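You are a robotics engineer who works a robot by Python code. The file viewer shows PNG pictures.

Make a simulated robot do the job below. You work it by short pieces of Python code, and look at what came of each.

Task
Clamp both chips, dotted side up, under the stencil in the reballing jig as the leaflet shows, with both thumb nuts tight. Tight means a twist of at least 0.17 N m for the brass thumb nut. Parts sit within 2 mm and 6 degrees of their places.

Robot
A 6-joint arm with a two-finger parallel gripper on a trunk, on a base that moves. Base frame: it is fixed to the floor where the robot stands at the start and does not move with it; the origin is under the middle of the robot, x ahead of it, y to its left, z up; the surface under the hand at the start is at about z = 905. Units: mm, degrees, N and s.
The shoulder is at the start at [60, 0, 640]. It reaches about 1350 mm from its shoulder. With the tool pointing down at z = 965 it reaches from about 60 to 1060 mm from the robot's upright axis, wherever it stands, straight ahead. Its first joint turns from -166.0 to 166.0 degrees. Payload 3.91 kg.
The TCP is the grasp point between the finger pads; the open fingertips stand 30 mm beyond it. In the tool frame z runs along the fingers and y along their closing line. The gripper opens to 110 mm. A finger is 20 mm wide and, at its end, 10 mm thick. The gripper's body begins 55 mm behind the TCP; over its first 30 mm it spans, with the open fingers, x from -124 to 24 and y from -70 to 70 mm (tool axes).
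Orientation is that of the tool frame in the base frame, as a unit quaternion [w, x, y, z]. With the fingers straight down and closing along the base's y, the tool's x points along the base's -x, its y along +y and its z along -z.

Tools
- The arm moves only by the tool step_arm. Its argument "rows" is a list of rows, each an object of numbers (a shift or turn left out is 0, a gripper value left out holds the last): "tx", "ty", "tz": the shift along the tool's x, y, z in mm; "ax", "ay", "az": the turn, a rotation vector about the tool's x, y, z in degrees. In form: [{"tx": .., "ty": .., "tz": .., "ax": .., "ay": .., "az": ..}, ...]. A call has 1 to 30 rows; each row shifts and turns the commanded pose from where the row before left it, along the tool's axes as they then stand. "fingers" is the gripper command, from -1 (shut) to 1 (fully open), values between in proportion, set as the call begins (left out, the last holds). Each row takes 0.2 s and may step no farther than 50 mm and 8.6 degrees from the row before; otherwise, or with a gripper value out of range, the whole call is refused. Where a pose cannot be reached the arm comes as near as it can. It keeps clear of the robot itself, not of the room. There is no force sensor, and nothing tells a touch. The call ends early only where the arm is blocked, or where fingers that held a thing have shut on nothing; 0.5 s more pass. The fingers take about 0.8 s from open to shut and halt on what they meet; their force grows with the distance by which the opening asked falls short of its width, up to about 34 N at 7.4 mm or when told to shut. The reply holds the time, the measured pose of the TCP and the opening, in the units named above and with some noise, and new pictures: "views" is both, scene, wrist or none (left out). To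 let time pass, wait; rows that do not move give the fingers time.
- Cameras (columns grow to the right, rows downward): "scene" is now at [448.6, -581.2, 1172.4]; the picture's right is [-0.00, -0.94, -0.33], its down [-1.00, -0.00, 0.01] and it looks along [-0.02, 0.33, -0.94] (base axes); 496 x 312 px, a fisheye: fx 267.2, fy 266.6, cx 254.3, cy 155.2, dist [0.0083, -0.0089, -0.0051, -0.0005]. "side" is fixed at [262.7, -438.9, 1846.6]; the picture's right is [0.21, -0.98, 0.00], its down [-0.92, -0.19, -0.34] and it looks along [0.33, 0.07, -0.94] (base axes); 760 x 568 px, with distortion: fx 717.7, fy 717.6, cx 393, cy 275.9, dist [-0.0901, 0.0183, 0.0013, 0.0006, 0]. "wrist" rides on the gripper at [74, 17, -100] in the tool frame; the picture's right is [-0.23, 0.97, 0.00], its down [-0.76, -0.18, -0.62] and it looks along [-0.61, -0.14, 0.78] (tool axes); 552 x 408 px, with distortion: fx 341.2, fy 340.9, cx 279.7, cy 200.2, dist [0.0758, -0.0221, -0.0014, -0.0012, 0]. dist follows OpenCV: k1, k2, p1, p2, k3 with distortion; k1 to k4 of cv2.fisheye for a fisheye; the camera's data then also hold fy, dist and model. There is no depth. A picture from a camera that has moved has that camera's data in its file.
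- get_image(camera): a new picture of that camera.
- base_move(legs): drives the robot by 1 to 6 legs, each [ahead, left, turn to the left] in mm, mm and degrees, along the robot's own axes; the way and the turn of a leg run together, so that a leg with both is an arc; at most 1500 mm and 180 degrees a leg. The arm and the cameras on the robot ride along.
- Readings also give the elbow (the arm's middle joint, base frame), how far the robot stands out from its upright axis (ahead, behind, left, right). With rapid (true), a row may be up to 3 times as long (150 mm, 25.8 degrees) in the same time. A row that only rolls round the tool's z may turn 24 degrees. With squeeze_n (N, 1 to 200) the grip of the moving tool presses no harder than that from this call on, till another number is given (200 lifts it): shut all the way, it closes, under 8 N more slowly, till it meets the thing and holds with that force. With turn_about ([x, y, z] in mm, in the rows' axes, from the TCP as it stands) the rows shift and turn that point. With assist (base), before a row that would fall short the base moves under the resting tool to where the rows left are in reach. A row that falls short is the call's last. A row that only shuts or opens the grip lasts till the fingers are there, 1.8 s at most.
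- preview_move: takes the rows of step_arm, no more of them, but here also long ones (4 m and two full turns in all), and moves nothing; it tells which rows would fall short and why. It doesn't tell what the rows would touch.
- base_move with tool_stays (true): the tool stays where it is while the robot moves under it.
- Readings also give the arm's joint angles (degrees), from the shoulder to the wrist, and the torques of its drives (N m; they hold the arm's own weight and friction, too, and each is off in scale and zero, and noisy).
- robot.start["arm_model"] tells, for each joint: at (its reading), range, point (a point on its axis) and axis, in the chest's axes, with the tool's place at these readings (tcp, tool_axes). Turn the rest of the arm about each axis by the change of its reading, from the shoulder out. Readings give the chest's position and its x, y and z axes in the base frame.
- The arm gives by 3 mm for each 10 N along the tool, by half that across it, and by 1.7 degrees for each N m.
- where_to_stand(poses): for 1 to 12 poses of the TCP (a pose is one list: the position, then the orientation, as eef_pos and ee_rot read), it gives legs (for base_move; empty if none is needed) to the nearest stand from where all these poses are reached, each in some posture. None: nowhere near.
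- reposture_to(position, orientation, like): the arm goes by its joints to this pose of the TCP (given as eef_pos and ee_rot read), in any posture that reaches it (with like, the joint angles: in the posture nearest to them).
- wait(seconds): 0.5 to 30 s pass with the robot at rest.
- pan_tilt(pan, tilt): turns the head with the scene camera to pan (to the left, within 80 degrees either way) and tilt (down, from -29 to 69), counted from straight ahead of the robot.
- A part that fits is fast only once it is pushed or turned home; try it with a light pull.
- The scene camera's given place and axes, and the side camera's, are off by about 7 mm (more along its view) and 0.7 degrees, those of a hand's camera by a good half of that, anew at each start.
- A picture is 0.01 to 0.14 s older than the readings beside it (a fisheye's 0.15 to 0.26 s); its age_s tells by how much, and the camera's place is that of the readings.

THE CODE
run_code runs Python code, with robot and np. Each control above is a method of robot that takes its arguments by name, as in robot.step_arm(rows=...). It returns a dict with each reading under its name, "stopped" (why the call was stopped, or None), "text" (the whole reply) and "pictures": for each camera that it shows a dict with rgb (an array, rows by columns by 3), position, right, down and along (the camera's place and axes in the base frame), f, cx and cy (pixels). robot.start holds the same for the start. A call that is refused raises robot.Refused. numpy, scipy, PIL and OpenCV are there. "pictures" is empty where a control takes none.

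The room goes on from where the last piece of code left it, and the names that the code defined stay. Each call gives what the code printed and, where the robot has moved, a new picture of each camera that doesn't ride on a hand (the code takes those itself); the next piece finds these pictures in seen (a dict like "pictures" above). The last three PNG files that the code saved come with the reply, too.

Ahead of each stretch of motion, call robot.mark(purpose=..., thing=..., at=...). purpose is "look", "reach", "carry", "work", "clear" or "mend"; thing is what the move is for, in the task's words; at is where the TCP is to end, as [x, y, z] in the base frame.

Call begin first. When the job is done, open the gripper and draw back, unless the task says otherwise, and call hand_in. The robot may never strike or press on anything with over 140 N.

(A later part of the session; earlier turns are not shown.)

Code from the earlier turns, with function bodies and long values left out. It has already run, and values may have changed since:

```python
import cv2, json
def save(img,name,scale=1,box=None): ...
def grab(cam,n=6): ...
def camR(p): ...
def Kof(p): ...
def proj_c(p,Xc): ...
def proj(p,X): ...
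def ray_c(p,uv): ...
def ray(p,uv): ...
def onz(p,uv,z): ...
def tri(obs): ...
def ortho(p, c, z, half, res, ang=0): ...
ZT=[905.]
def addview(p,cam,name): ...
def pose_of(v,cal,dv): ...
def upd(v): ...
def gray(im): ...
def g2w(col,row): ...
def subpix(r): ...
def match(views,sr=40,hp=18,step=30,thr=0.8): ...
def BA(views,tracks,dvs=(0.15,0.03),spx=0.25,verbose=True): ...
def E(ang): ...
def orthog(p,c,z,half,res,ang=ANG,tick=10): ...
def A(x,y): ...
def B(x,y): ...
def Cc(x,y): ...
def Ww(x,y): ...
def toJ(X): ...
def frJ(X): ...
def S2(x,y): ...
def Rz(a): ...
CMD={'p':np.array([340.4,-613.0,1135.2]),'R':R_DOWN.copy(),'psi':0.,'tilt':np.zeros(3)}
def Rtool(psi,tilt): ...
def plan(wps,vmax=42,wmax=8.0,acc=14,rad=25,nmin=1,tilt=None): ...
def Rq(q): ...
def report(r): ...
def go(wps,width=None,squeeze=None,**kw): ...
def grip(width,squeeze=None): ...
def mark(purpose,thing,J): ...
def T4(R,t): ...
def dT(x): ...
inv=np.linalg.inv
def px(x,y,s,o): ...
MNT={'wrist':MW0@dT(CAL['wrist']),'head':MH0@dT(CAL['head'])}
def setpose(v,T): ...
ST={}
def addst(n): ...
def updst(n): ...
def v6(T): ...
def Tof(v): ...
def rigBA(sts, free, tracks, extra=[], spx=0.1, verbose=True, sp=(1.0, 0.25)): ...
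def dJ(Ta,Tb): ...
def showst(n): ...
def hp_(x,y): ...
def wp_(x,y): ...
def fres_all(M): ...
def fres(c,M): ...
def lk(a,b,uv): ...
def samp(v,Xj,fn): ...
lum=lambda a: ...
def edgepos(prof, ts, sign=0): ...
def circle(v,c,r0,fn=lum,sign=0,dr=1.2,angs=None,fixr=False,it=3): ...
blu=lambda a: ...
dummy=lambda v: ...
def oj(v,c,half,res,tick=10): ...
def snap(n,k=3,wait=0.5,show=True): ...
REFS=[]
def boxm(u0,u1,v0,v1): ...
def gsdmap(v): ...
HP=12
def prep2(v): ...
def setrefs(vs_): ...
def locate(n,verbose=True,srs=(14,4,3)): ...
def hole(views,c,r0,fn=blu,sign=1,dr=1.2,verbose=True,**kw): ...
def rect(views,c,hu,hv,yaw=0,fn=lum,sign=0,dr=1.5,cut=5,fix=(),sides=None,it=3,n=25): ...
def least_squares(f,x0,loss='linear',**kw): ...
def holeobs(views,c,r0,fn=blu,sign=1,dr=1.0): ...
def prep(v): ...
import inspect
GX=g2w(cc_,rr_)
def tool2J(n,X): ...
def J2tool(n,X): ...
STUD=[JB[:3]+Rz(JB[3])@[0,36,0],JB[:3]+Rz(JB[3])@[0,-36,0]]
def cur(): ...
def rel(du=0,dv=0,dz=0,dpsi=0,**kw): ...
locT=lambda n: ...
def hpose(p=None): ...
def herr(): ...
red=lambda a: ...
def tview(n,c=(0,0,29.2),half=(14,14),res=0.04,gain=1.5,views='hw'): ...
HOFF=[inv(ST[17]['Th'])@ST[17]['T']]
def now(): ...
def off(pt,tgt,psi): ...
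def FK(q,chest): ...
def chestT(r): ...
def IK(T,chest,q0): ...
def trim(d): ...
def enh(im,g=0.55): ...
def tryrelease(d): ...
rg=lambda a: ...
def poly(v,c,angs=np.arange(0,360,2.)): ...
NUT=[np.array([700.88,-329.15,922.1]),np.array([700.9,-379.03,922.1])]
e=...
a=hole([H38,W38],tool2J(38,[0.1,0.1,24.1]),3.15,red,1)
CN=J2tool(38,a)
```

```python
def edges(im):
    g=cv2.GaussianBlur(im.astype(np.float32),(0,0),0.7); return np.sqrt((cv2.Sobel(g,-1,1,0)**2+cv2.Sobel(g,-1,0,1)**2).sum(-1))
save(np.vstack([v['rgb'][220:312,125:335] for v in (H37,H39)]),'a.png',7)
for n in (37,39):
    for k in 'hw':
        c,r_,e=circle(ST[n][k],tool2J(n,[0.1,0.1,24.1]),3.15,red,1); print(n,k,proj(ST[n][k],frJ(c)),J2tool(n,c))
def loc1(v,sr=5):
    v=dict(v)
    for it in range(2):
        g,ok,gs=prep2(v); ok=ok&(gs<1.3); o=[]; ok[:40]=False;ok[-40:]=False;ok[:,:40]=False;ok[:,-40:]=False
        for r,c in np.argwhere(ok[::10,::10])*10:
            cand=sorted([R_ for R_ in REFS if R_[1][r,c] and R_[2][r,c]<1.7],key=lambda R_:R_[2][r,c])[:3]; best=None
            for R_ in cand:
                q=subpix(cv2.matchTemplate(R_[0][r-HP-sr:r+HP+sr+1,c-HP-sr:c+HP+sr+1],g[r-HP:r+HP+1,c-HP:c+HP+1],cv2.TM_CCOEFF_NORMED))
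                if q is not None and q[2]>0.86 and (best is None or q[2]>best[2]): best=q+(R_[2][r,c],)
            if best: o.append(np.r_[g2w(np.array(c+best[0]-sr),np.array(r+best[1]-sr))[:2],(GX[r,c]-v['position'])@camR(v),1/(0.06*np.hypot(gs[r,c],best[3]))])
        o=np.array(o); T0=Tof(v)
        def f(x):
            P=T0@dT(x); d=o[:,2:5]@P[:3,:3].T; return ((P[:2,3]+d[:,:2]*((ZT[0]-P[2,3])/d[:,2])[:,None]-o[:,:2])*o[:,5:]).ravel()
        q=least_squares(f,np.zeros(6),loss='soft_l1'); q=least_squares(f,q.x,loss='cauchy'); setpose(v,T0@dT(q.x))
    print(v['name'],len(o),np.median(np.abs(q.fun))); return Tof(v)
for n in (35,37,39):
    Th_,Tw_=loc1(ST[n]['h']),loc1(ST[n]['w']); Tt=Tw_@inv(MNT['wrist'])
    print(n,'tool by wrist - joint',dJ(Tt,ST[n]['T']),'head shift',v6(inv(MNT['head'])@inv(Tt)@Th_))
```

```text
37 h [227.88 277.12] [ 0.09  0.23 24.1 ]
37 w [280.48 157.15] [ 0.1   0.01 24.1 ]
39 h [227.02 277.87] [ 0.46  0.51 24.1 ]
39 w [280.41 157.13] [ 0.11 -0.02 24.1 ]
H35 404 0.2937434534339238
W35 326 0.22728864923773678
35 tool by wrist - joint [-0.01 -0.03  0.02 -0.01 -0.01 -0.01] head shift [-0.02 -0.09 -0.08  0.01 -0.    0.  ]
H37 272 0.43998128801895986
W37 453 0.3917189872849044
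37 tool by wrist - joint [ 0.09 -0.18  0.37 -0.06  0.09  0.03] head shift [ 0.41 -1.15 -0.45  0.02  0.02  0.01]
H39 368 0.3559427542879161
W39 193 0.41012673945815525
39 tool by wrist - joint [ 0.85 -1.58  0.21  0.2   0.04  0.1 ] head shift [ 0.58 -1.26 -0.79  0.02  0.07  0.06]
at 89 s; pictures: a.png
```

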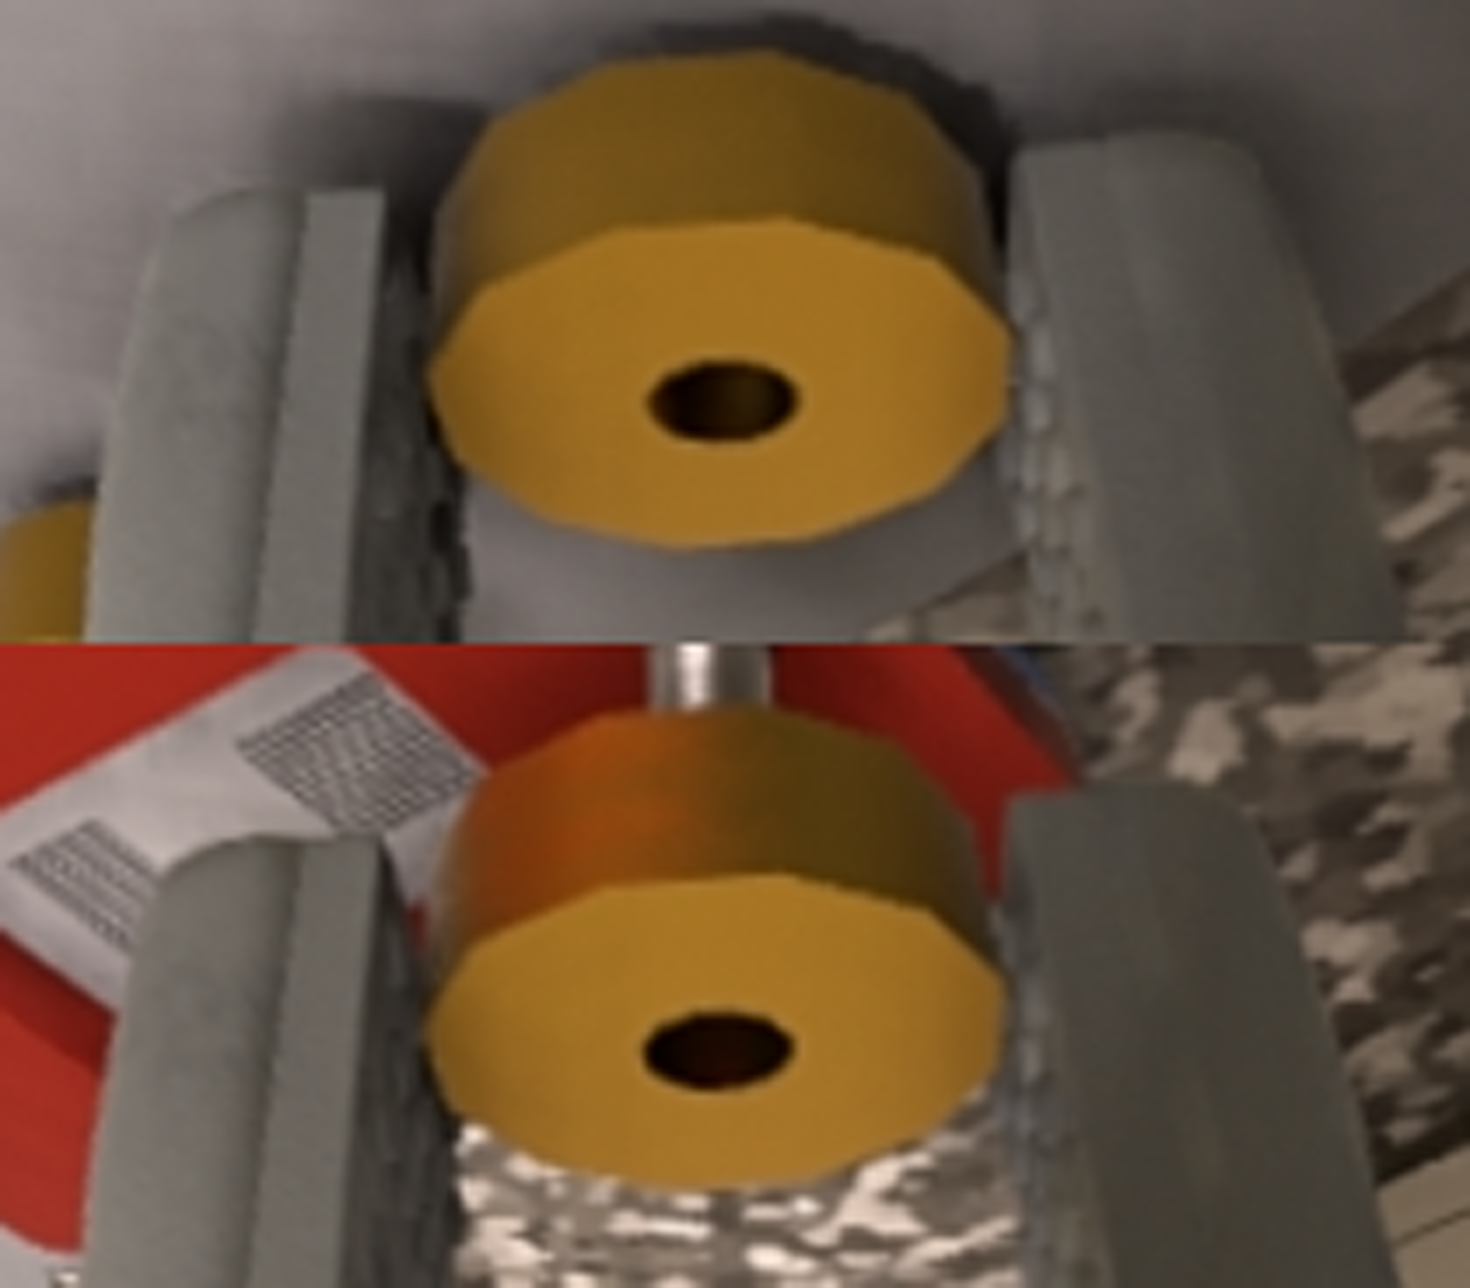

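```python
def updst(n):
    s=ST[n]; setpose(s['h'],s['T']@T4(np.eye(3),s.get('hs',np.zeros(3)))@MNT['head']); setpose(s['w'],s['T']@MNT['wrist'])
src=inspect.getsource(locate)
src=src.replace("T=s['Tr']@dT(x); out=[]","T=s['Tr']@dT(x[:6]); out=[]").replace("P=T@MNT[c]; o=obs[k]","P=T@T4(np.eye(3),x[6:]*(k=='h'))@MNT[c]; o=obs[k]").replace("x/np.repeat([1.5,.2],3)","x/np.repeat([1.5,.2,2.5],3)")
src=src.replace("least_squares(f,v6(inv(s['Tr'])@s['T']),","least_squares(f,np.r_[v6(inv(s['Tr'])@s['T']),s.get('hs',np.zeros(3))],").replace("s['T']=s['Tr']@dT(q.x); updst(n)","s['T']=s['Tr']@dT(q.x[:6]); s['hs']=q.x[6:]; updst(n)").replace("print('pts',","print('head shift',s['hs'],'pts',")
exec(src)
for n in (35,37,39): locate(n,srs=(8,3))
for n in (37,39):
    a=hole([ST[n]['h'],ST[n]['w']],tool2J(n,[-0.2,-0.1,24.7]),3.15,red,1); CN=J2tool(n,a); print(CN)
print('nut bottom - stud tip',tool2J(39,CN+[0,0,9])-STUD[0]-[0,0,22])
print('stud B tip',toJ(tri([(W39,wp_(935.5,43.5)),(H39,hp_(252,744))])[0]),'pin hole',circle(W39,(689.1,-179.8,937.7),2.3,red,1),circle(W35,(689.1,-179.8,937.7),2.3,red,1))
HOFF[0]=inv(ST[39]['Th'])@ST[39]['T']
im=cv2.resize(H39['rgb'][195:265,185:270],None,fx=12,fy=12,interpolation=cv2.INTER_CUBIC)
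for z in (937.7,943,947):
    th=np.radians(np.arange(0,360,10)); uv=proj(H39,frJ(np.c_[STUD[0][0]+2.8*np.cos(th),STUD[0][1]+2.8*np.sin(th),z+0*th]))
    for q in (uv-[185,195]+.5)*12: cv2.circle(im,tuple(int(x) for x in q),1,(0,255,0),-1)
save(im,'a.png')
```

```text
head shift [-0.13  0.03 -0.01] pts 404 326 med 0.26 sig [0.01 0.01 0.01 0.   0.01 0.   0.01 0.01 0.01]
35 tcp [ 669.06 -203.77  963.27] tip [ 669.1  -203.71  933.27] rot [ 0.11 -0.08  0.11] psi 67.0
    -cmd [-3.   -1.21  2.08  0.06 -0.18  0.11] -read [-1.55  0.21  0.87 -0.05 -0.11 -0.05] 
    -w [-0.31 -0.88  0.42  0.04 -0.05 -0.08] -h [ 0.3  -0.72  0.47 -0.   -0.11 -0.02]
head shift [-1.21 -0.44  0.06] pts 272 459 med 0.42 sig [0.02 0.02 0.03 0.01 0.01 0.01 0.02 0.04 0.04]
37 tcp [ 701.04 -330.06  947.19] tip [ 701.01 -329.99  917.19] rot [0.13 0.05 0.09] psi 112.1
    -cmd [-2.38  0.39  2.69  0.08 -0.05  0.09] -read [-0.96 -0.45  2.49  0.08 -0.17  0.01] 
    -w [ 0.09 -1.83 -0.36 -0.13 -0.09  0.1 ] -h [ 0.56 -0.37  0.52  0.04 -0.08 -0.01]
head shift [-1.45 -0.73 -0.24] pts 368 192 med 0.46 sig [0.02 0.02 0.04 0.01 0.01 0.   0.02 0.02 0.04]
39 tcp [ 671.21 -169.64  985.62] tip [ 671.18 -169.59  955.62] rot [0.1  0.06 0.02] psi 126.0
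    -cmd [-1.19 -1.64  2.92  0.05 -0.04  0.02] -read [ 0.32 -0.32  0.62  0.09 -0.06  0.02] 
    -w [ 0.8  -0.74 -0.43 -0.03 -0.13 -0.02] -h [ 0.86 -0.19  0.4   0.09 -0.06 -0.02]
  hole [ 700.9  -329.71  922.45] [(3.11, 0.023), (3.14, 0.023)] [array([-0.2, -0. ]), array([-0.1,  0. ])]
[-0.28 -0.13 24.74]
  hole [ 671.16 -169.43  961.15] [(3.06, 0.053), (3.13, 0.023)] [array([-0.2, -0. ]), array([-0.1,  0. ])]
[-0.11 -0.13 24.47]
nut bottom - stud tip [ 0.72 -1.24  3.07]
stud B tip [ 670.58 -240.1   948.34] pin hole (array([ 689.09, -179.93,  937.7 ]), np.float64(2.345275460218929), 0.04162084344829042) (array([ 689.05, -179.96,  937.7 ]), np.float64(2.4301390837702304), 0.05333913008220695)
at 89 s; pictures: a.png
```

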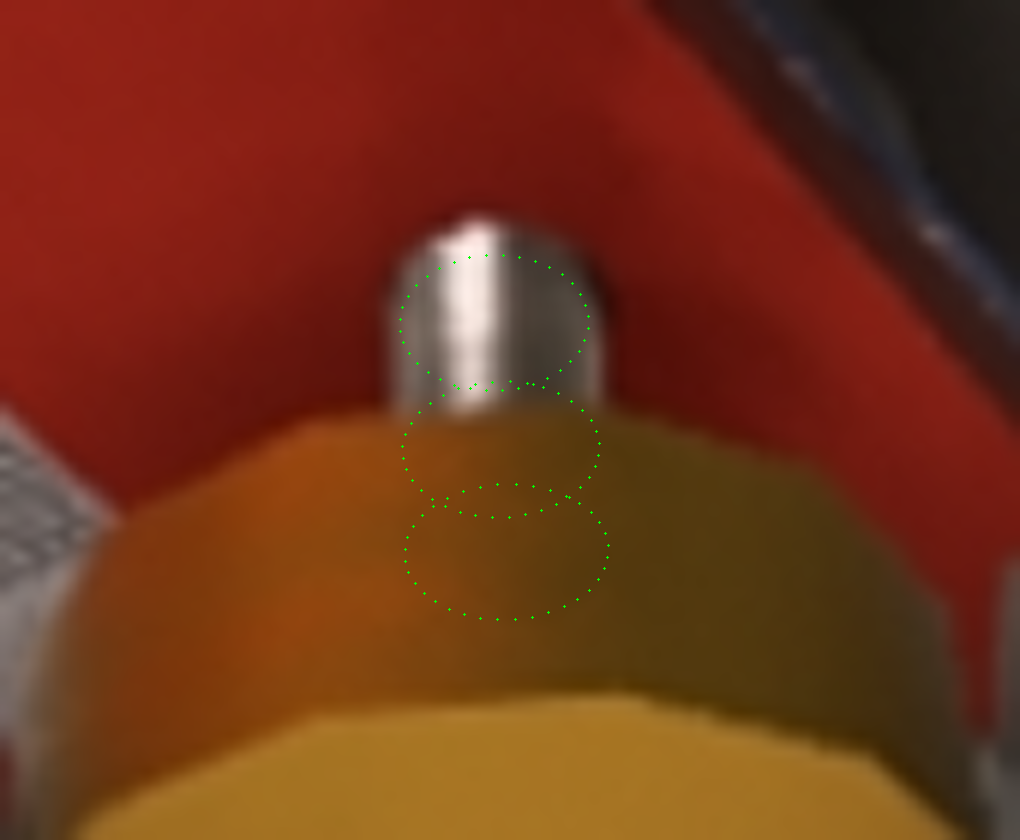

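```python
CN=np.array([-0.15,-0.13,24.6]); NB=CN+[0,0,9]; TIP=[s+[0,0,22] for s in STUD]
trim([-0.45,0.8,-2.6]); e=off(NB,TIP[0],126); print(e)
if np.hypot(*e[:2])>0.7:
    trim([-0.8*e[0],-0.8*e[1],0]); e=off(NB,TIP[0],126); print(e)
if np.hypot(*e[:2])<=0.7:
    c=cur(); d=-0.7*e[:2]
    go([c+[d[0],d[1],-1,0],c+[d[0],d[1],-(e[2]+3.5),0]],vmax=1.6,acc=1.6,rad=1)
snap(40); locate(40,srs=(8,3)); print(tool2J(40,NB)-TIP[0])
def nutm(n,z=None,verbose=True):
    X=tool2J(n,CN); 
    if z is not None: X[2]=z
    a=hole([ST[n]['h'],ST[n]['w']],X,3.15,red,1,dr=1.6); print('nut top',a,'in tool',J2tool(n,a),'gap to frame',round(a[2]-9-937.7,2)); return a
nutm(40)
```

```text
step [-0.45  0.8  -2.6 ] t 89.8 None tau [-0.25, -33.13, -0.8, -22.28, -0.02, 0.0, 0.23] err [-1.24 -1.62  2.21]
[ 0.14 -0.37 -0.36  0.01]
t 90.5 stopped None cmd [ 671.85 -166.94  976.96] 126.0 read [ 670.58 -168.59  979.8 ] rot err [-0.16  0.02 -0.  ] grip 24.1
  q [40.3, 4.5, 0.0, 94.5, 0.0, 80.9, -166.4] tau [-1.13, -33.36, -0.62, -21.03, 0.25, 0.66, 0.24] head [-6.5, 29.7]
   ["joints allow a turn about the tool's z of: [330.0, 0.0]"]
t 91.0 stopped None cmd [ 671.85 -166.94  976.96] 126.0 read [ 670.58 -168.59  979.7 ] rot err [-0.05 -0.1  -0.  ] grip 23.9
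  q [40.3, 4.5, 0.0, 94.5, 0.0, 80.8, -166.3] tau [-0.67, -32.94, -0.92, -20.64, 0.3, 0.67, 0.24] head [-6.5, 29.7]
head shift [-1.44 -0.68 -0.31] pts 349 174 med 0.42 sig [0.02 0.02 0.05 0.01 0.01 0.01 0.03 0.03 0.05]
40 tcp [ 670.34 -168.22  979.41] tip [ 670.33 -168.18  949.41] rot [ 0.08  0.01 -0.01] psi 126.0
    -cmd [-1.52 -1.27  2.45  0.03 -0.09 -0.01] -read [-0.24  0.37 -0.29  0.08  0.01 -0.01] 
    -w [ 0.86  0.46 -0.54  0.16 -0.07 -0.06] -h [ 0.9  -0.18  0.32  0.11 -0.05 -0.02]
[-0.16  0.2  -3.27]
  hole [ 670.52 -168.2   954.7 ] [(3.12, 0.026), (3.1, 0.036)] [array([-0.1, -0. ]), array([-0.1,  0. ])]
nut top [ 670.52 -168.2   954.7 ] in tool [ 0.17 -0.09 24.71] gap to frame 8.0
at 91 s; pictures: scene, side, h.png, w.png
```

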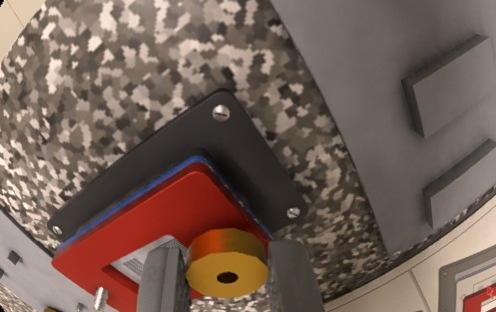

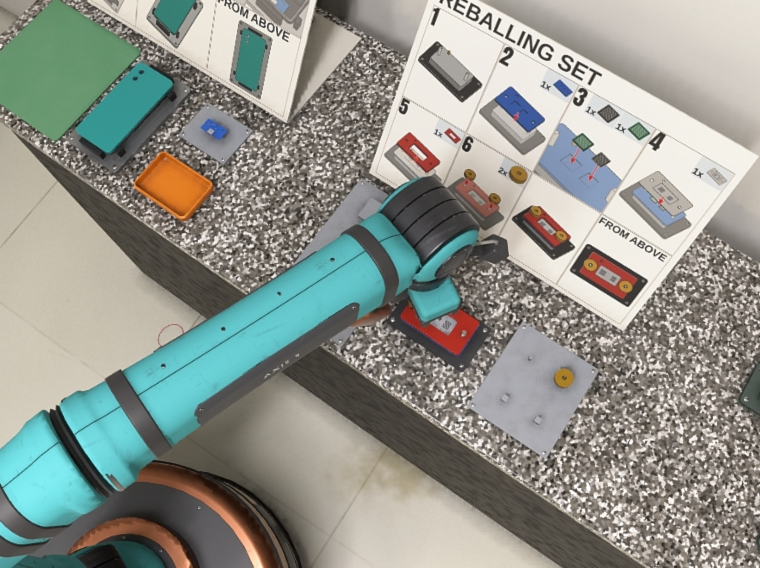

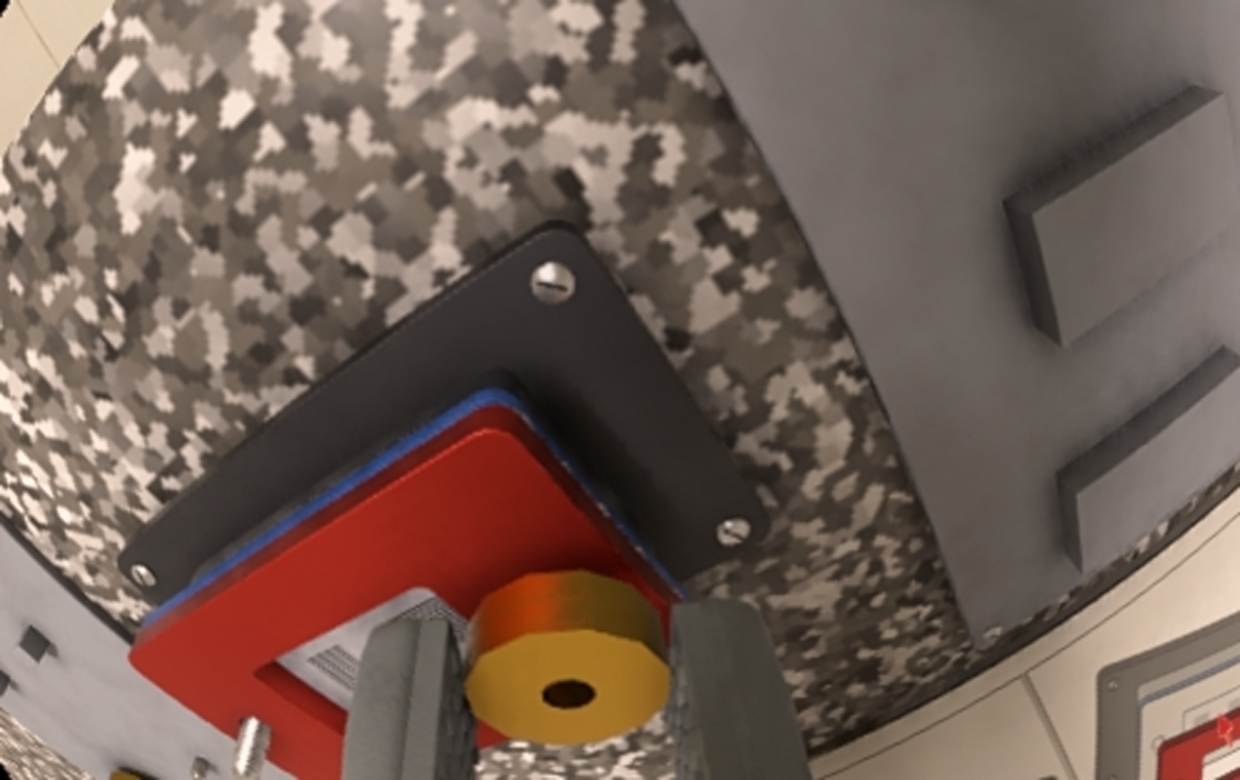

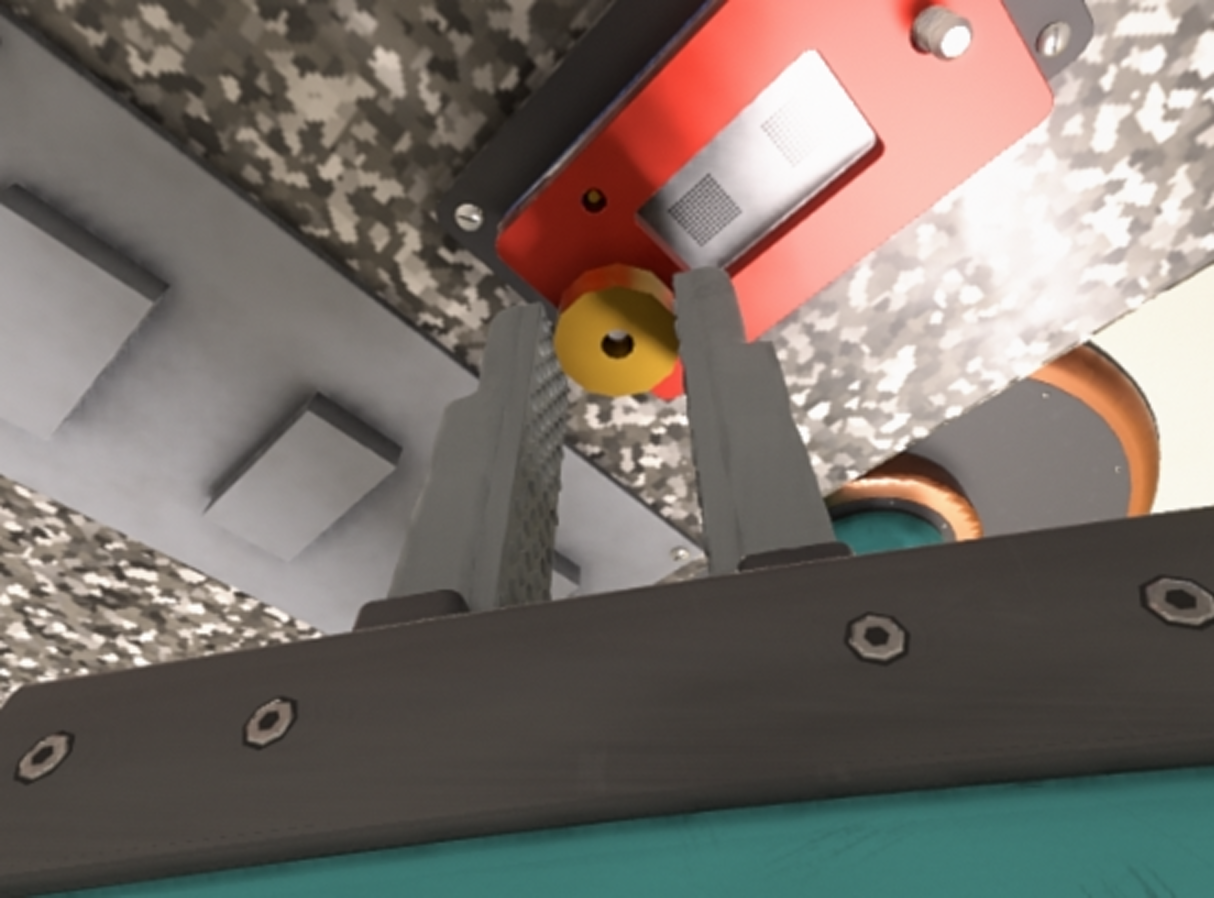

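```python
trim([0.35,-0.3,-1.5]); print(off(NB,TIP[0],126))
snap(41,show=False); locate(41,srs=(8,3)); nutm(41)
```

```text
step [ 0.35 -0.3  -1.5 ] t 91.6 None tau [-0.94, -30.66, -0.85, -19.58, 0.31, 0.72, 0.25] err [-1.89 -1.02  3.99]
[-0.15  0.12 -3.22 -0.02]
t 92.1 stopped None cmd [ 672.2  -167.24  975.46] 126.0 read [ 670.58 -168.59  979.7 ] rot err [-0.05 -0.1  -0.  ] grip 23.9
  q [40.3, 4.5, 0.0, 94.5, -0.1, 80.8, -166.3] tau [-1.59, -31.03, -0.72, -19.23, 0.41, 0.73, 0.24] head [-6.5, 29.7]
head shift [-1.45 -0.71 -0.24] pts 350 180 med 0.45 sig [0.02 0.02 0.04 0.01 0.01 0.01 0.03 0.02 0.05]
41 tcp [ 670.3  -168.2   979.47] tip [ 670.33 -168.19  949.47] rot [ 0.02 -0.05 -0.02] psi 126.0
    -cmd [-1.9  -0.96  4.   -0.03 -0.15 -0.02] -read [-0.28  0.39 -0.23  0.02 -0.05 -0.02] 
    -w [ 0.86  0.49 -0.49  0.15 -0.07 -0.07] -h [ 0.85 -0.13  0.41  0.1  -0.06 -0.02]
  hole [ 670.5  -168.18  954.69] [(3.11, 0.026), (3.11, 0.037)] [array([-0.2, -0. ]), array([-0.1,  0. ])]
nut top [ 670.5  -168.18  954.69] in tool [ 0.14 -0.1  24.77] gap to frame 7.99
at 92 s; pictures: scene, side
```

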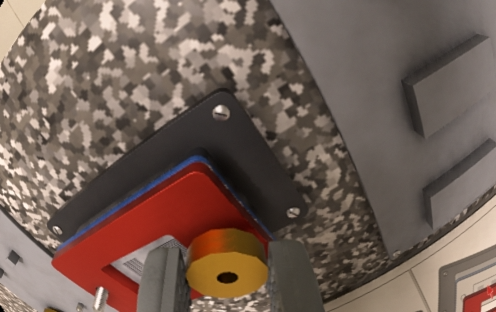

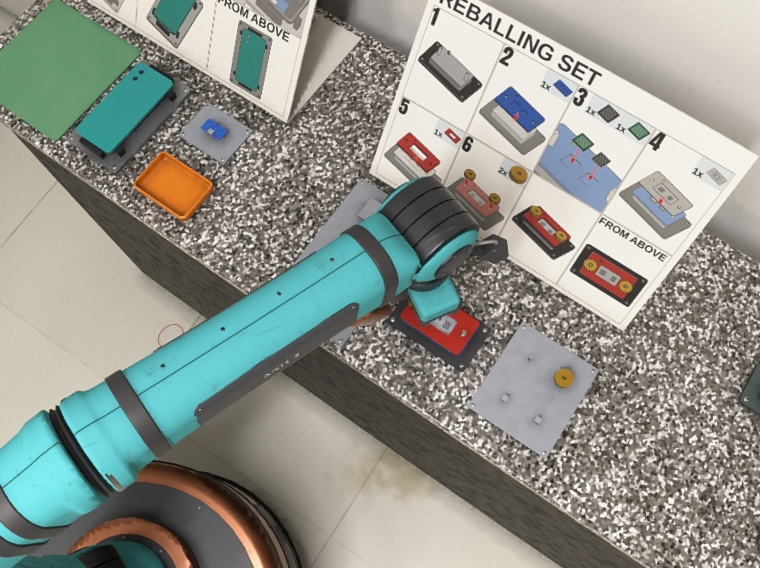

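```python
def rollrows(deg,wmax=23.9,first=12):
    a=abs(deg); n=1
    while True:
        k=np.arange(n); sp=np.minimum(wmax,np.minimum((k+1)*first,(n-k)*first))
        if sp.sum()>=a: break
        n+=1
    return [{'az':float(np.sign(deg)*x)} for x in sp/sp.sum()*a]
def roll(deg,width=None,squeeze=None,pre=None,post=None,lead=0,**kw):
    """deg>0: clockwise from above. pre/post: small shifts (table axes) before/after"""
    rows=[{'tz':0.}]*lead
    def sh(d):
        t=CMD['R'].T@frJ(d); CMD['p']=CMD['p']+frJ(d); return [{'tx':float(t[0]),'ty':float(t[1]),'tz':float(t[2])}]
    def turn(a): CMD['psi']-=a; CMD['R']=Rtool(CMD['psi'],CMD['tilt'])
    e=float(np.sign(deg)*min(8,abs(deg)/3)); rest=deg
    if pre is not None: rows+=[dict(sh(pre)[0],az=e)]; turn(e); rest-=e
    if post is not None: rest-=e
    rows+=rollrows(rest,**kw); turn(rest)
    if post is not None: rows+=[dict(sh(post)[0],az=e)]; turn(e)
    a={}
    if width is not None: a['fingers']=float(np.clip(-1+2*width/110,-1,1))
    if squeeze is not None: a['squeeze_n']=squeeze
    r=robot.step_arm(rows=rows,**a); report(r); return r
pv=robot.preview_move(rows=rollrows(330))['text']; print(pv)
if 'every row' in pv:
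    mark('work','first brass thumb nut',(670.4,-168.2,971.5))
    roll(330,pre=[0.25,-0.4,0],first=16)
    snap(42); locate(42); nutm(42)
```

```text
every row is in reach
t 95.9 stopped None cmd [ 672.45 -167.64  975.46] -204.0 read [ 670.13 -168.56  976.7 ] rot err [-0.18 -0.01 -0.13] grip 23.7
  q [40.3, 4.6, 0.0, 94.7, -0.2, 80.6, 163.8] tau [-0.32, -31.62, -0.72, -21.56, 0.35, 0.19, 0.24] head [-6.5, 29.7]
   ["joints allow a turn about the tool's z of: [0.0, -330.0]"]
t 96.4 stopped None cmd [ 672.45 -167.64  975.46] -204.0 read [ 670.13 -168.56  976.7 ] rot err [-0.07  0.01 -0.13] grip 23.7
  q [40.3, 4.6, 0.0, 94.7, -0.1, 80.7, 163.7] tau [-0.25, -31.72, -0.47, -21.92, 0.3, 0.08, 0.17] head [-6.5, 29.7]
head shift [-1.66 -1.43 -0.22] pts 205 176 med 0.53 sig [0.03 0.03 0.03 0.01 0.01 0.01 0.02 0.02 0.03]
42 tcp [ 670.27 -168.26  977.73] tip [ 670.22 -168.25  947.73] rot [ 0.01  0.1  -0.01] psi -204.0
    -cmd [-2.18 -0.61  2.26 -0.04 -0.   -0.01] -read [ 0.14  0.3   1.03  0.03 -0.01  0.12] 
    -w [ 0.72  0.84 -1.39  0.11  0.02 -0.03] -h [ 0.86  0.18  0.39  0.1   0.01 -0.03]
  hole [ 670.54 -168.16  953.83] [(3.1, 0.028), (3.21, 0.044)] [array([-0.1, -0. ]), array([-0.,  0.])]
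nut top [ 670.54 -168.16  953.83] in tool [ 0.31 -0.09 23.89] gap to frame 7.13
at 96 s; pictures: scene, side, h.png, w.png
```

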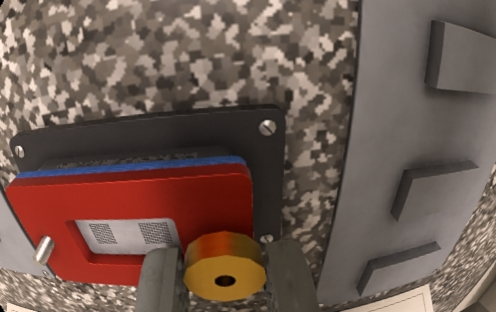

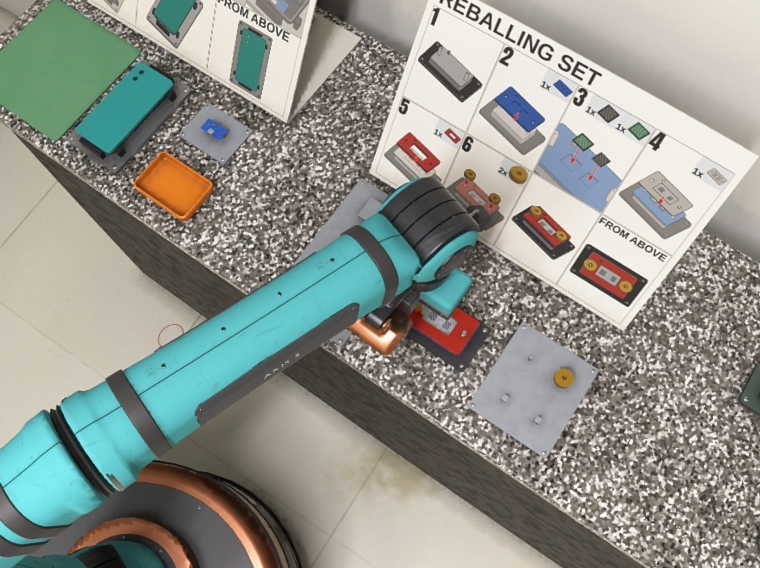

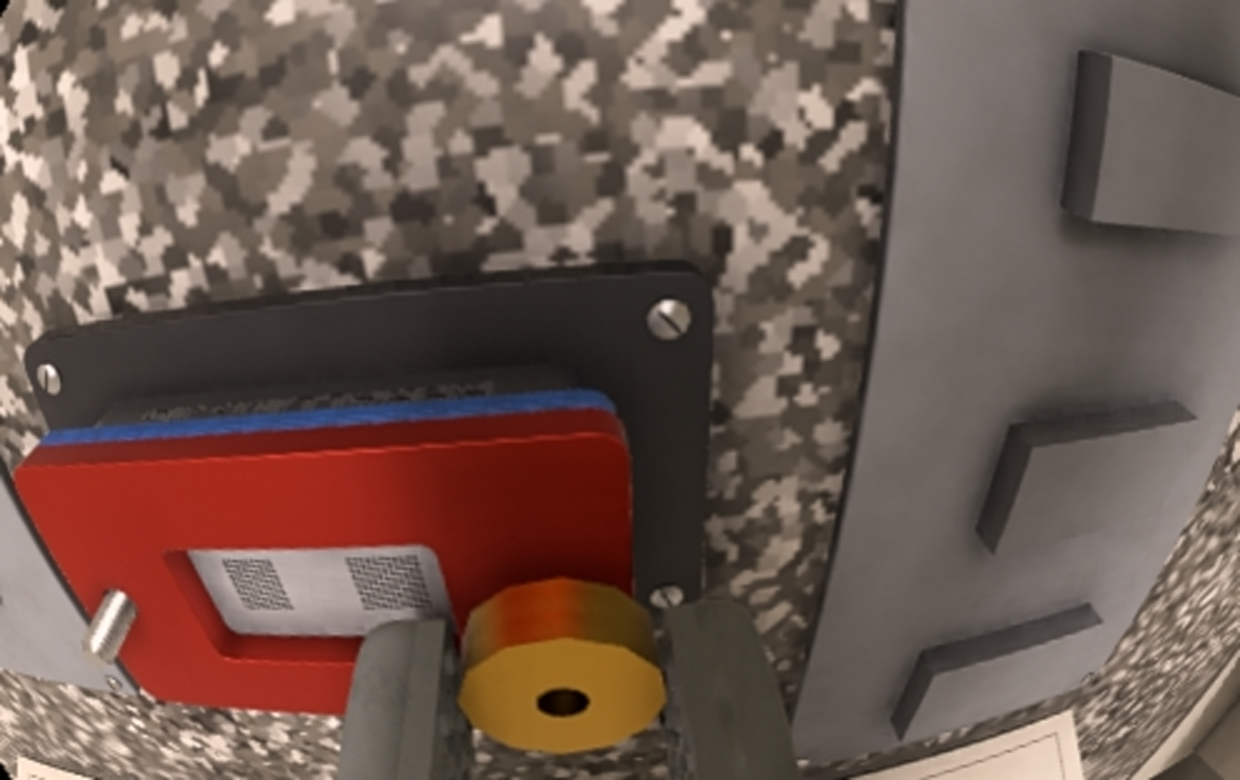

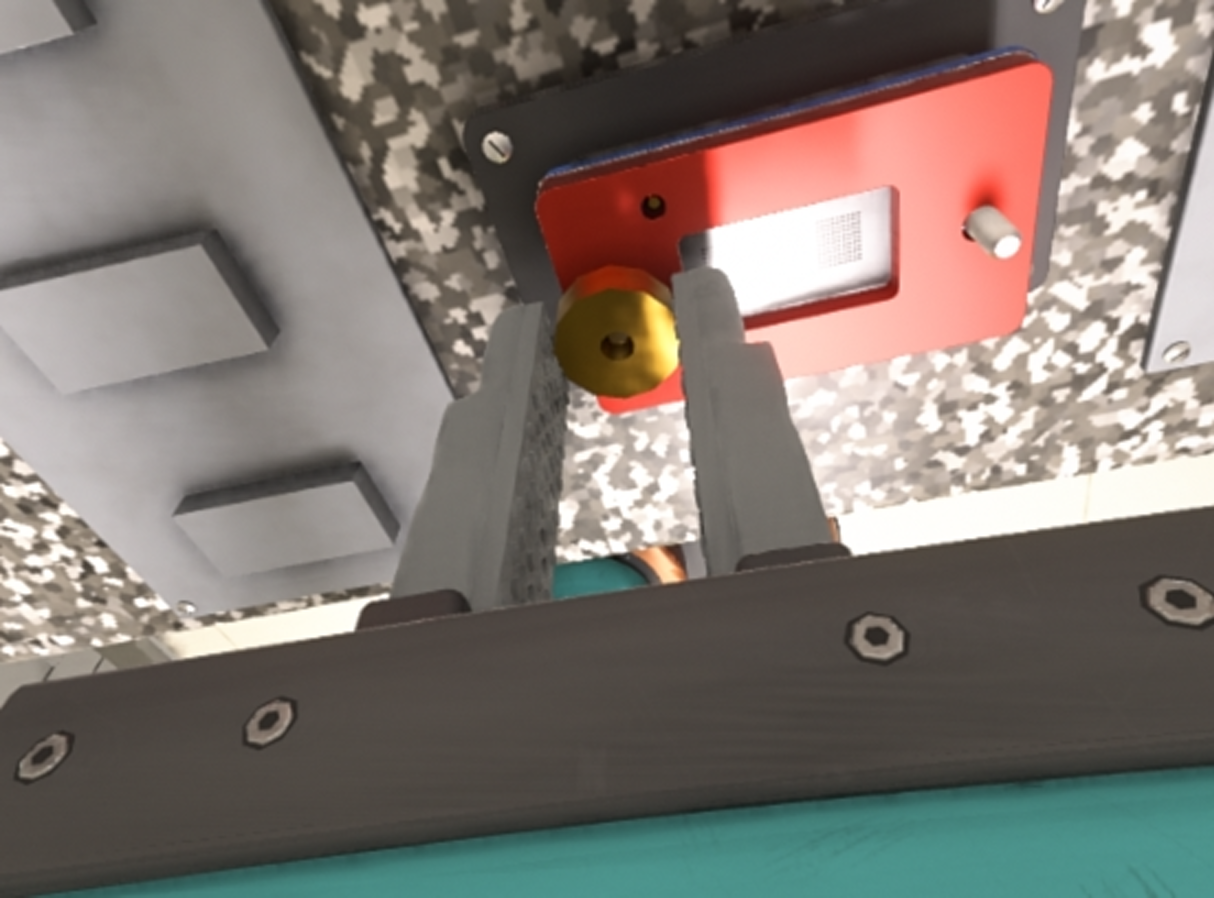

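```python
def rewind(dz=-0.92,dxy=(0,0),deg=330):
    return roll(-deg,width=34,lead=1,pre=[dxy[0],dxy[1],dz],first=16)
def stroke(deg=330,squeeze=10):
    return roll(deg,width=0,squeeze=squeeze,lead=1,first=14)
HOFF[0]=inv(ST[41]['Th'])@ST[41]['T']
AX=np.array([0,-0.1,27.])
for i in range(2):
    r=rewind(dz=-0.8); e=off(AX,STUD[0],126); print('hand off axis',e)
    if r['stopped']: break
    r=stroke()
    if r['stopped'] or not 23<r['grip_width']<24.6: break
snap(43); locate(43); nutm(43,952)
```

```text
t 100.7 stopped None cmd [ 672.45 -167.64  974.66] 126.0 read [ 671.03 -167.85  976.  ] rot err [-0.27  0.03  0.26] grip 33.7
  q [40.3, 4.7, 0.0, 94.6, -0.2, 80.7, -166.3] tau [-0.28, -32.38, -0.33, -22.52, 0.03, 0.17, 0.25] head [-6.5, 29.7]
   ["joints allow a turn about the tool's z of: [330.0, 0.0]"]
hand off axis [ 0.94 -0.21 22.46  0.03]
t 105.1 stopped None cmd [ 672.45 -167.64  974.66] -204.0 read [ 671.2  -168.76  975.2 ] rot err [-0.14 -0.23 -0.01] grip 23.6
  q [40.3, 4.5, 0.0, 94.9, 0.0, 80.2, 163.7] tau [1.1, -37.54, -0.48, -23.32, -0.21, 0.93, 0.28] head [-6.5, 29.7]
   ["joints allow a turn about the tool's z of: [0.0, -330.0]"]
t 109.5 stopped None cmd [ 672.45 -167.64  973.86] 126.0 read [ 670.99 -168.52  975.5 ] rot err [0.07 0.01 0.15] grip 33.4
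  q [40.4, 4.7, 0.0, 94.6, 0.1, 80.6, -166.6] tau [-0.47, -32.65, -0.8, -22.76, 0.0, 0.08, 0.25] head [-6.5, 29.7]
   ["joints allow a turn about the tool's z of: [330.0, 0.0]"]
hand off axis [ 0.97 -0.58 22.4   0.16]
t 114.2 stopped None cmd [ 672.45 -167.64  973.86] -204.0 read [ 670.24 -168.3   975.6 ] rot err [-0.03  0.37 -0.24] grip 23.6
  q [40.3, 4.8, 0.0, 94.6, 0.0, 80.9, 163.7] tau [-2.05, -31.89, -0.73, -24.19, 0.54, -0.5, 0.28] head [-6.5, 29.7]
   ["joints allow a turn about the tool's z of: [0.0, -330.0]"]
t 114.7 stopped None cmd [ 672.45 -167.64  973.86] -204.0 read [ 670.24 -168.3   975.6 ] rot err [ 0.02  0.15 -0.49] grip 23.6
  q [40.3, 4.8, 0.0, 94.7, 0.0, 80.8, 164.1] tau [-2.2, -32.11, -0.48, -24.26, 1.01, -0.74, 0.27] head [-6.5, 29.7]
head shift [-1.72 -1.23 -0.15] pts 191 175 med 0.61 sig [0.03 0.03 0.03 0.01 0.01 0.01 0.02 0.02 0.03]
43 tcp [ 670.95 -168.14  975.61] tip [ 670.76 -168.07  945.61] rot [ 0.15  0.36 -0.35] psi -204.0
    -cmd [-1.5  -0.5   1.74  0.1   0.26 -0.35] -read [0.71 0.15 0.01 0.08 0.11 0.13] 
    -w [ 1.87 -0.22  0.86 -0.05 -0.05  0.06] -h [0.87 0.41 0.45 0.05 0.02 0.03]
  hole [ 670.5  -168.09  952.06] [(3.11, 0.029), (3.17, 0.034)] [array([0.1, 0. ]), array([ 0.1, -0. ])]
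nut top [ 670.5  -168.09  952.06] in tool [-0.3   0.01 23.54] gap to frame 5.36
at 115 s; pictures: scene, side, h.png, w.png
```

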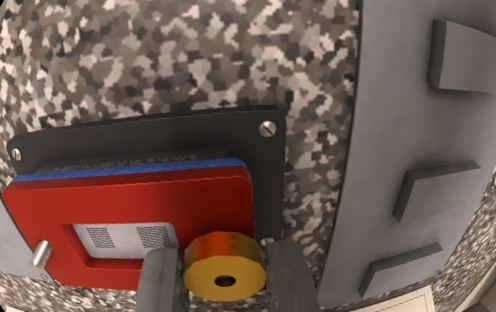

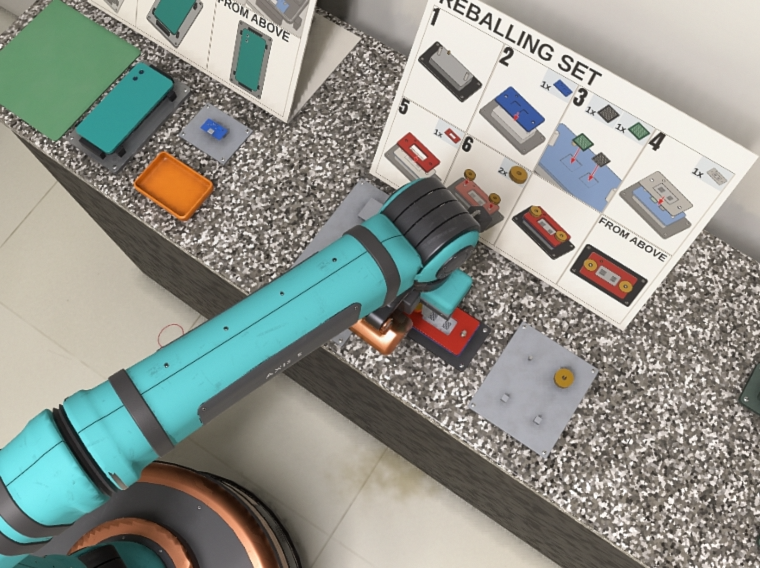

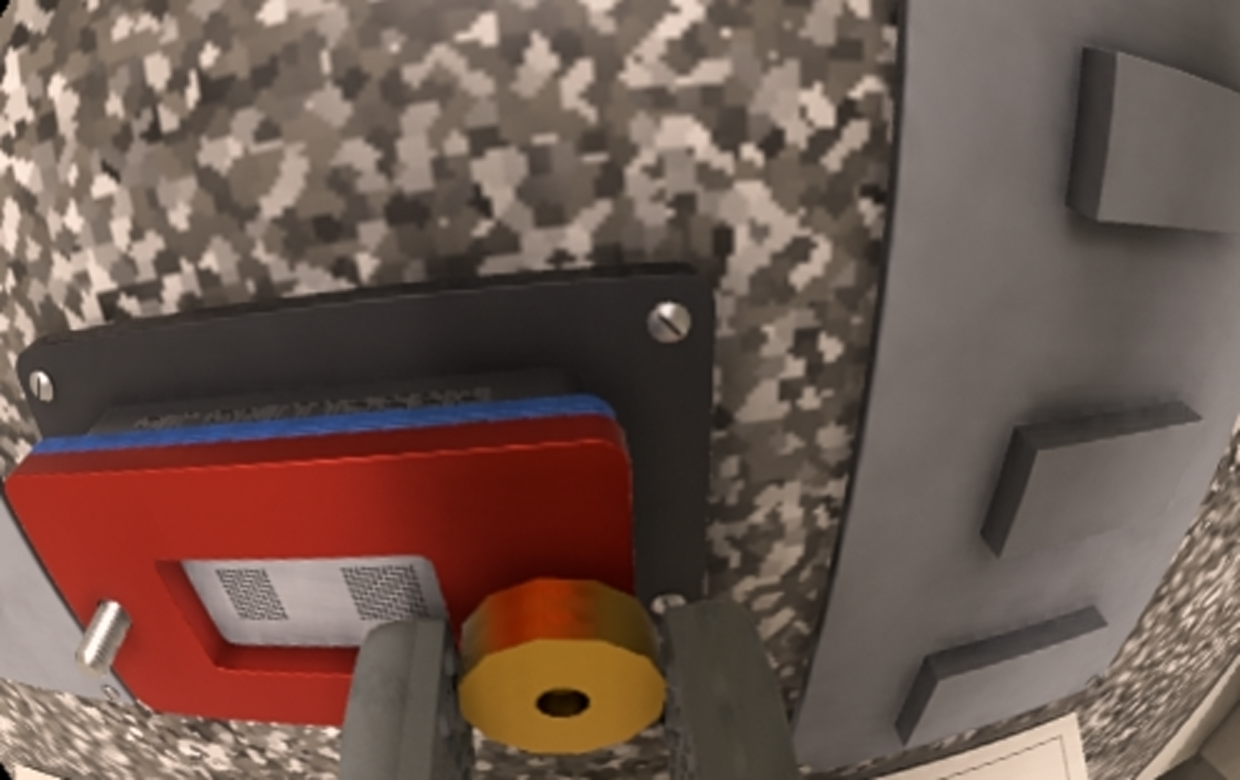

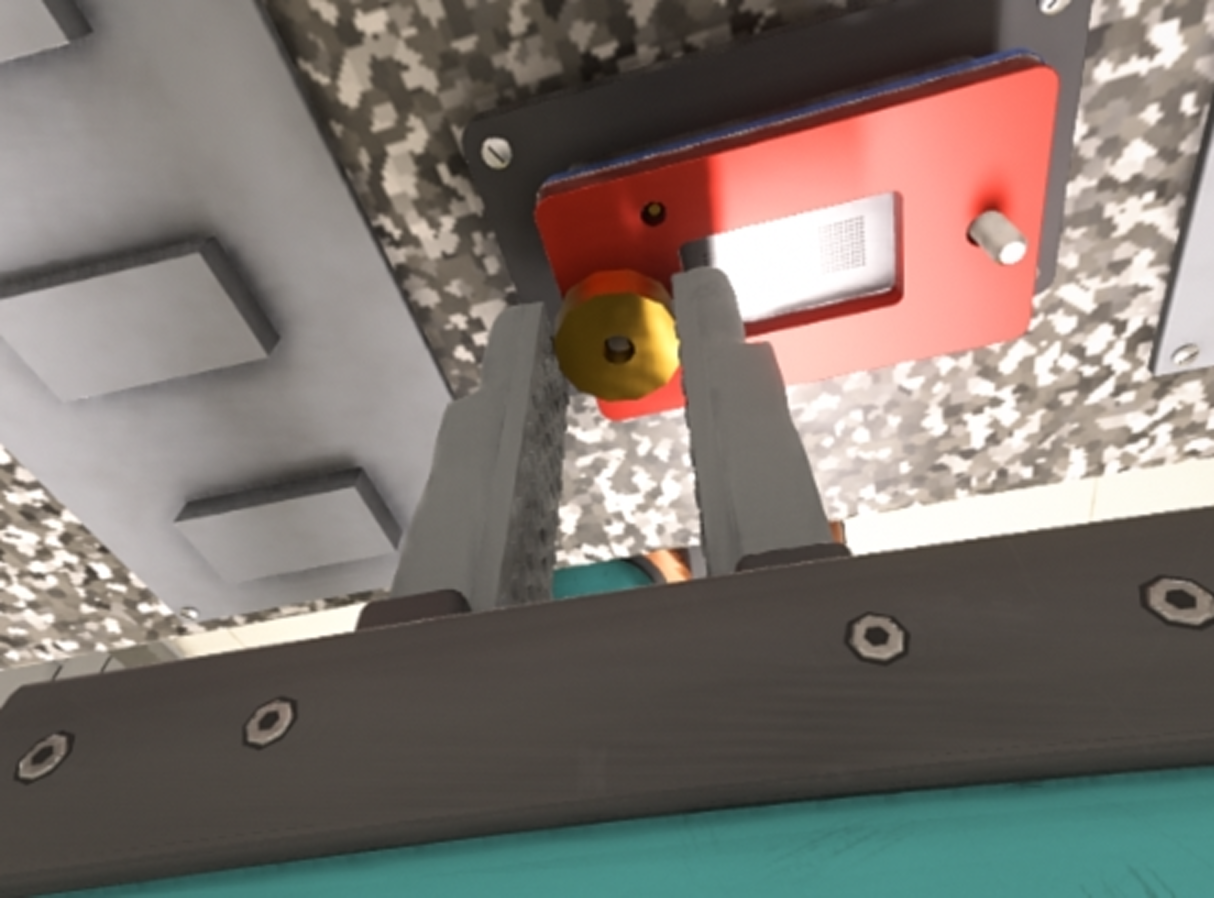

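```python
def rundown(k,stud,dxy=(0,0),psi0=126):
    for i in range(k):
        r=rewind(dz=-0.9,dxy=dxy); e=off(AX,stud,psi0); print('hand off axis',e); dxy=-0.35*e[:2]
        if r['stopped']: return False
        r=stroke()
        if r['stopped'] or not 23<r['grip_width']<24.6 or abs(r['joint torques'][6]-0.23)>0.14: return False
    return True
print(rundown(5,STUD[0],(-0.7,0.25)))
snap(44); locate(44); nutm(44,947.5)
```

```text
t 118.7 stopped None cmd [ 671.75 -167.39  972.96] 126.0 read [ 671.   -167.54  974.2 ] rot err [ 0.19 -0.    0.25] grip 33.5
  q [40.3, 4.6, 0.0, 94.9, 0.2, 80.5, -166.5] tau [0.24, -32.17, -0.7, -22.23, 0.06, 0.05, 0.29] head [-6.5, 29.7]
   ["joints allow a turn about the tool's z of: [330.0, 0.0]"]
hand off axis [-0.37  1.44 21.01  0.13]
t 123.4 stopped None cmd [ 671.75 -167.39  972.96] -204.0 read [ 670.79 -167.3   973.6 ] rot err [-0.12  0.24 -0.24] grip 23.5
  q [40.3, 4.6, 0.0, 95.0, -0.1, 80.6, 163.9] tau [-2.27, -33.3, -0.36, -22.87, 0.98, 0.56, 0.21] head [-6.5, 29.7]
   ["joints allow a turn about the tool's z of: [0.0, -330.0]"]
t 127.6 stopped None cmd [ 671.88 -167.9   972.06] 126.0 read [ 671.37 -167.38  973.1 ] rot err [-0.06 -0.21 -0.  ] grip 33.5
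  q [40.4, 4.6, 0.0, 95.1, 0.2, 80.2, -166.4] tau [-0.61, -32.19, -0.65, -22.54, 0.02, 0.16, 0.25] head [-6.5, 29.7]
   ["joints allow a turn about the tool's z of: [330.0, 0.0]"]
hand off axis [ 0.18  0.04 19.47 -0.06]
t 132.5 stopped None cmd [ 671.88 -167.9   972.06] -204.0 read [ 671.46 -167.34  975.1 ] rot err [0.02 0.15 0.21] grip 24.6
  q [40.4, 4.8, 0.0, 94.7, 0.1, 80.7, 163.4] tau [1.23, -31.57, -0.7, -22.59, -0.18, -0.17, 0.25] head [-6.5, 29.7]
   ["joints allow a turn about the tool's z of: [0.0, -330.0]"]
False
t 133.0 stopped None cmd [ 671.88 -167.9   972.06] -204.0 read [ 671.46 -167.34  975.1 ] rot err [0.22 0.3  0.1 ] grip 24.5
  q [40.4, 4.8, 0.0, 94.7, 0.1, 80.8, 163.5] tau [1.12, -30.79, -0.26, -22.36, -0.33, -0.28, 0.33] head [-6.5, 29.7]
head shift [-1.66 -1.42 -0.19] pts 196 175 med 0.52 sig [0.03 0.03 0.03 0.01 0.01 0.01 0.02 0.02 0.03]
44 tcp [ 671.1  -168.42  975.  ] tip [ 670.89 -168.26  945.  ] rot [0.3  0.4  0.04] psi -204.0
    -cmd [-0.78 -0.52  2.93  0.25  0.3   0.04] -read [-0.37 -1.08 -0.1   0.02 -0.   -0.06] 
    -w [ 1.44 -1.12  0.28  0.02  0.04  0.04] -h [ 0.89  0.27  0.4   0.09  0.03 -0.02]
  hole [ 669.15 -167.71  948.45] [(3.02, 0.343), (3.26, 0.073)] [array([-0.6, -0. ]), array([-0.4,  0.1])]
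nut top [ 669.15 -167.71  948.45] in tool [-1.77 -0.54 26.56] gap to frame 1.75
at 133 s; pictures: scene, side, h.png, w.png
```

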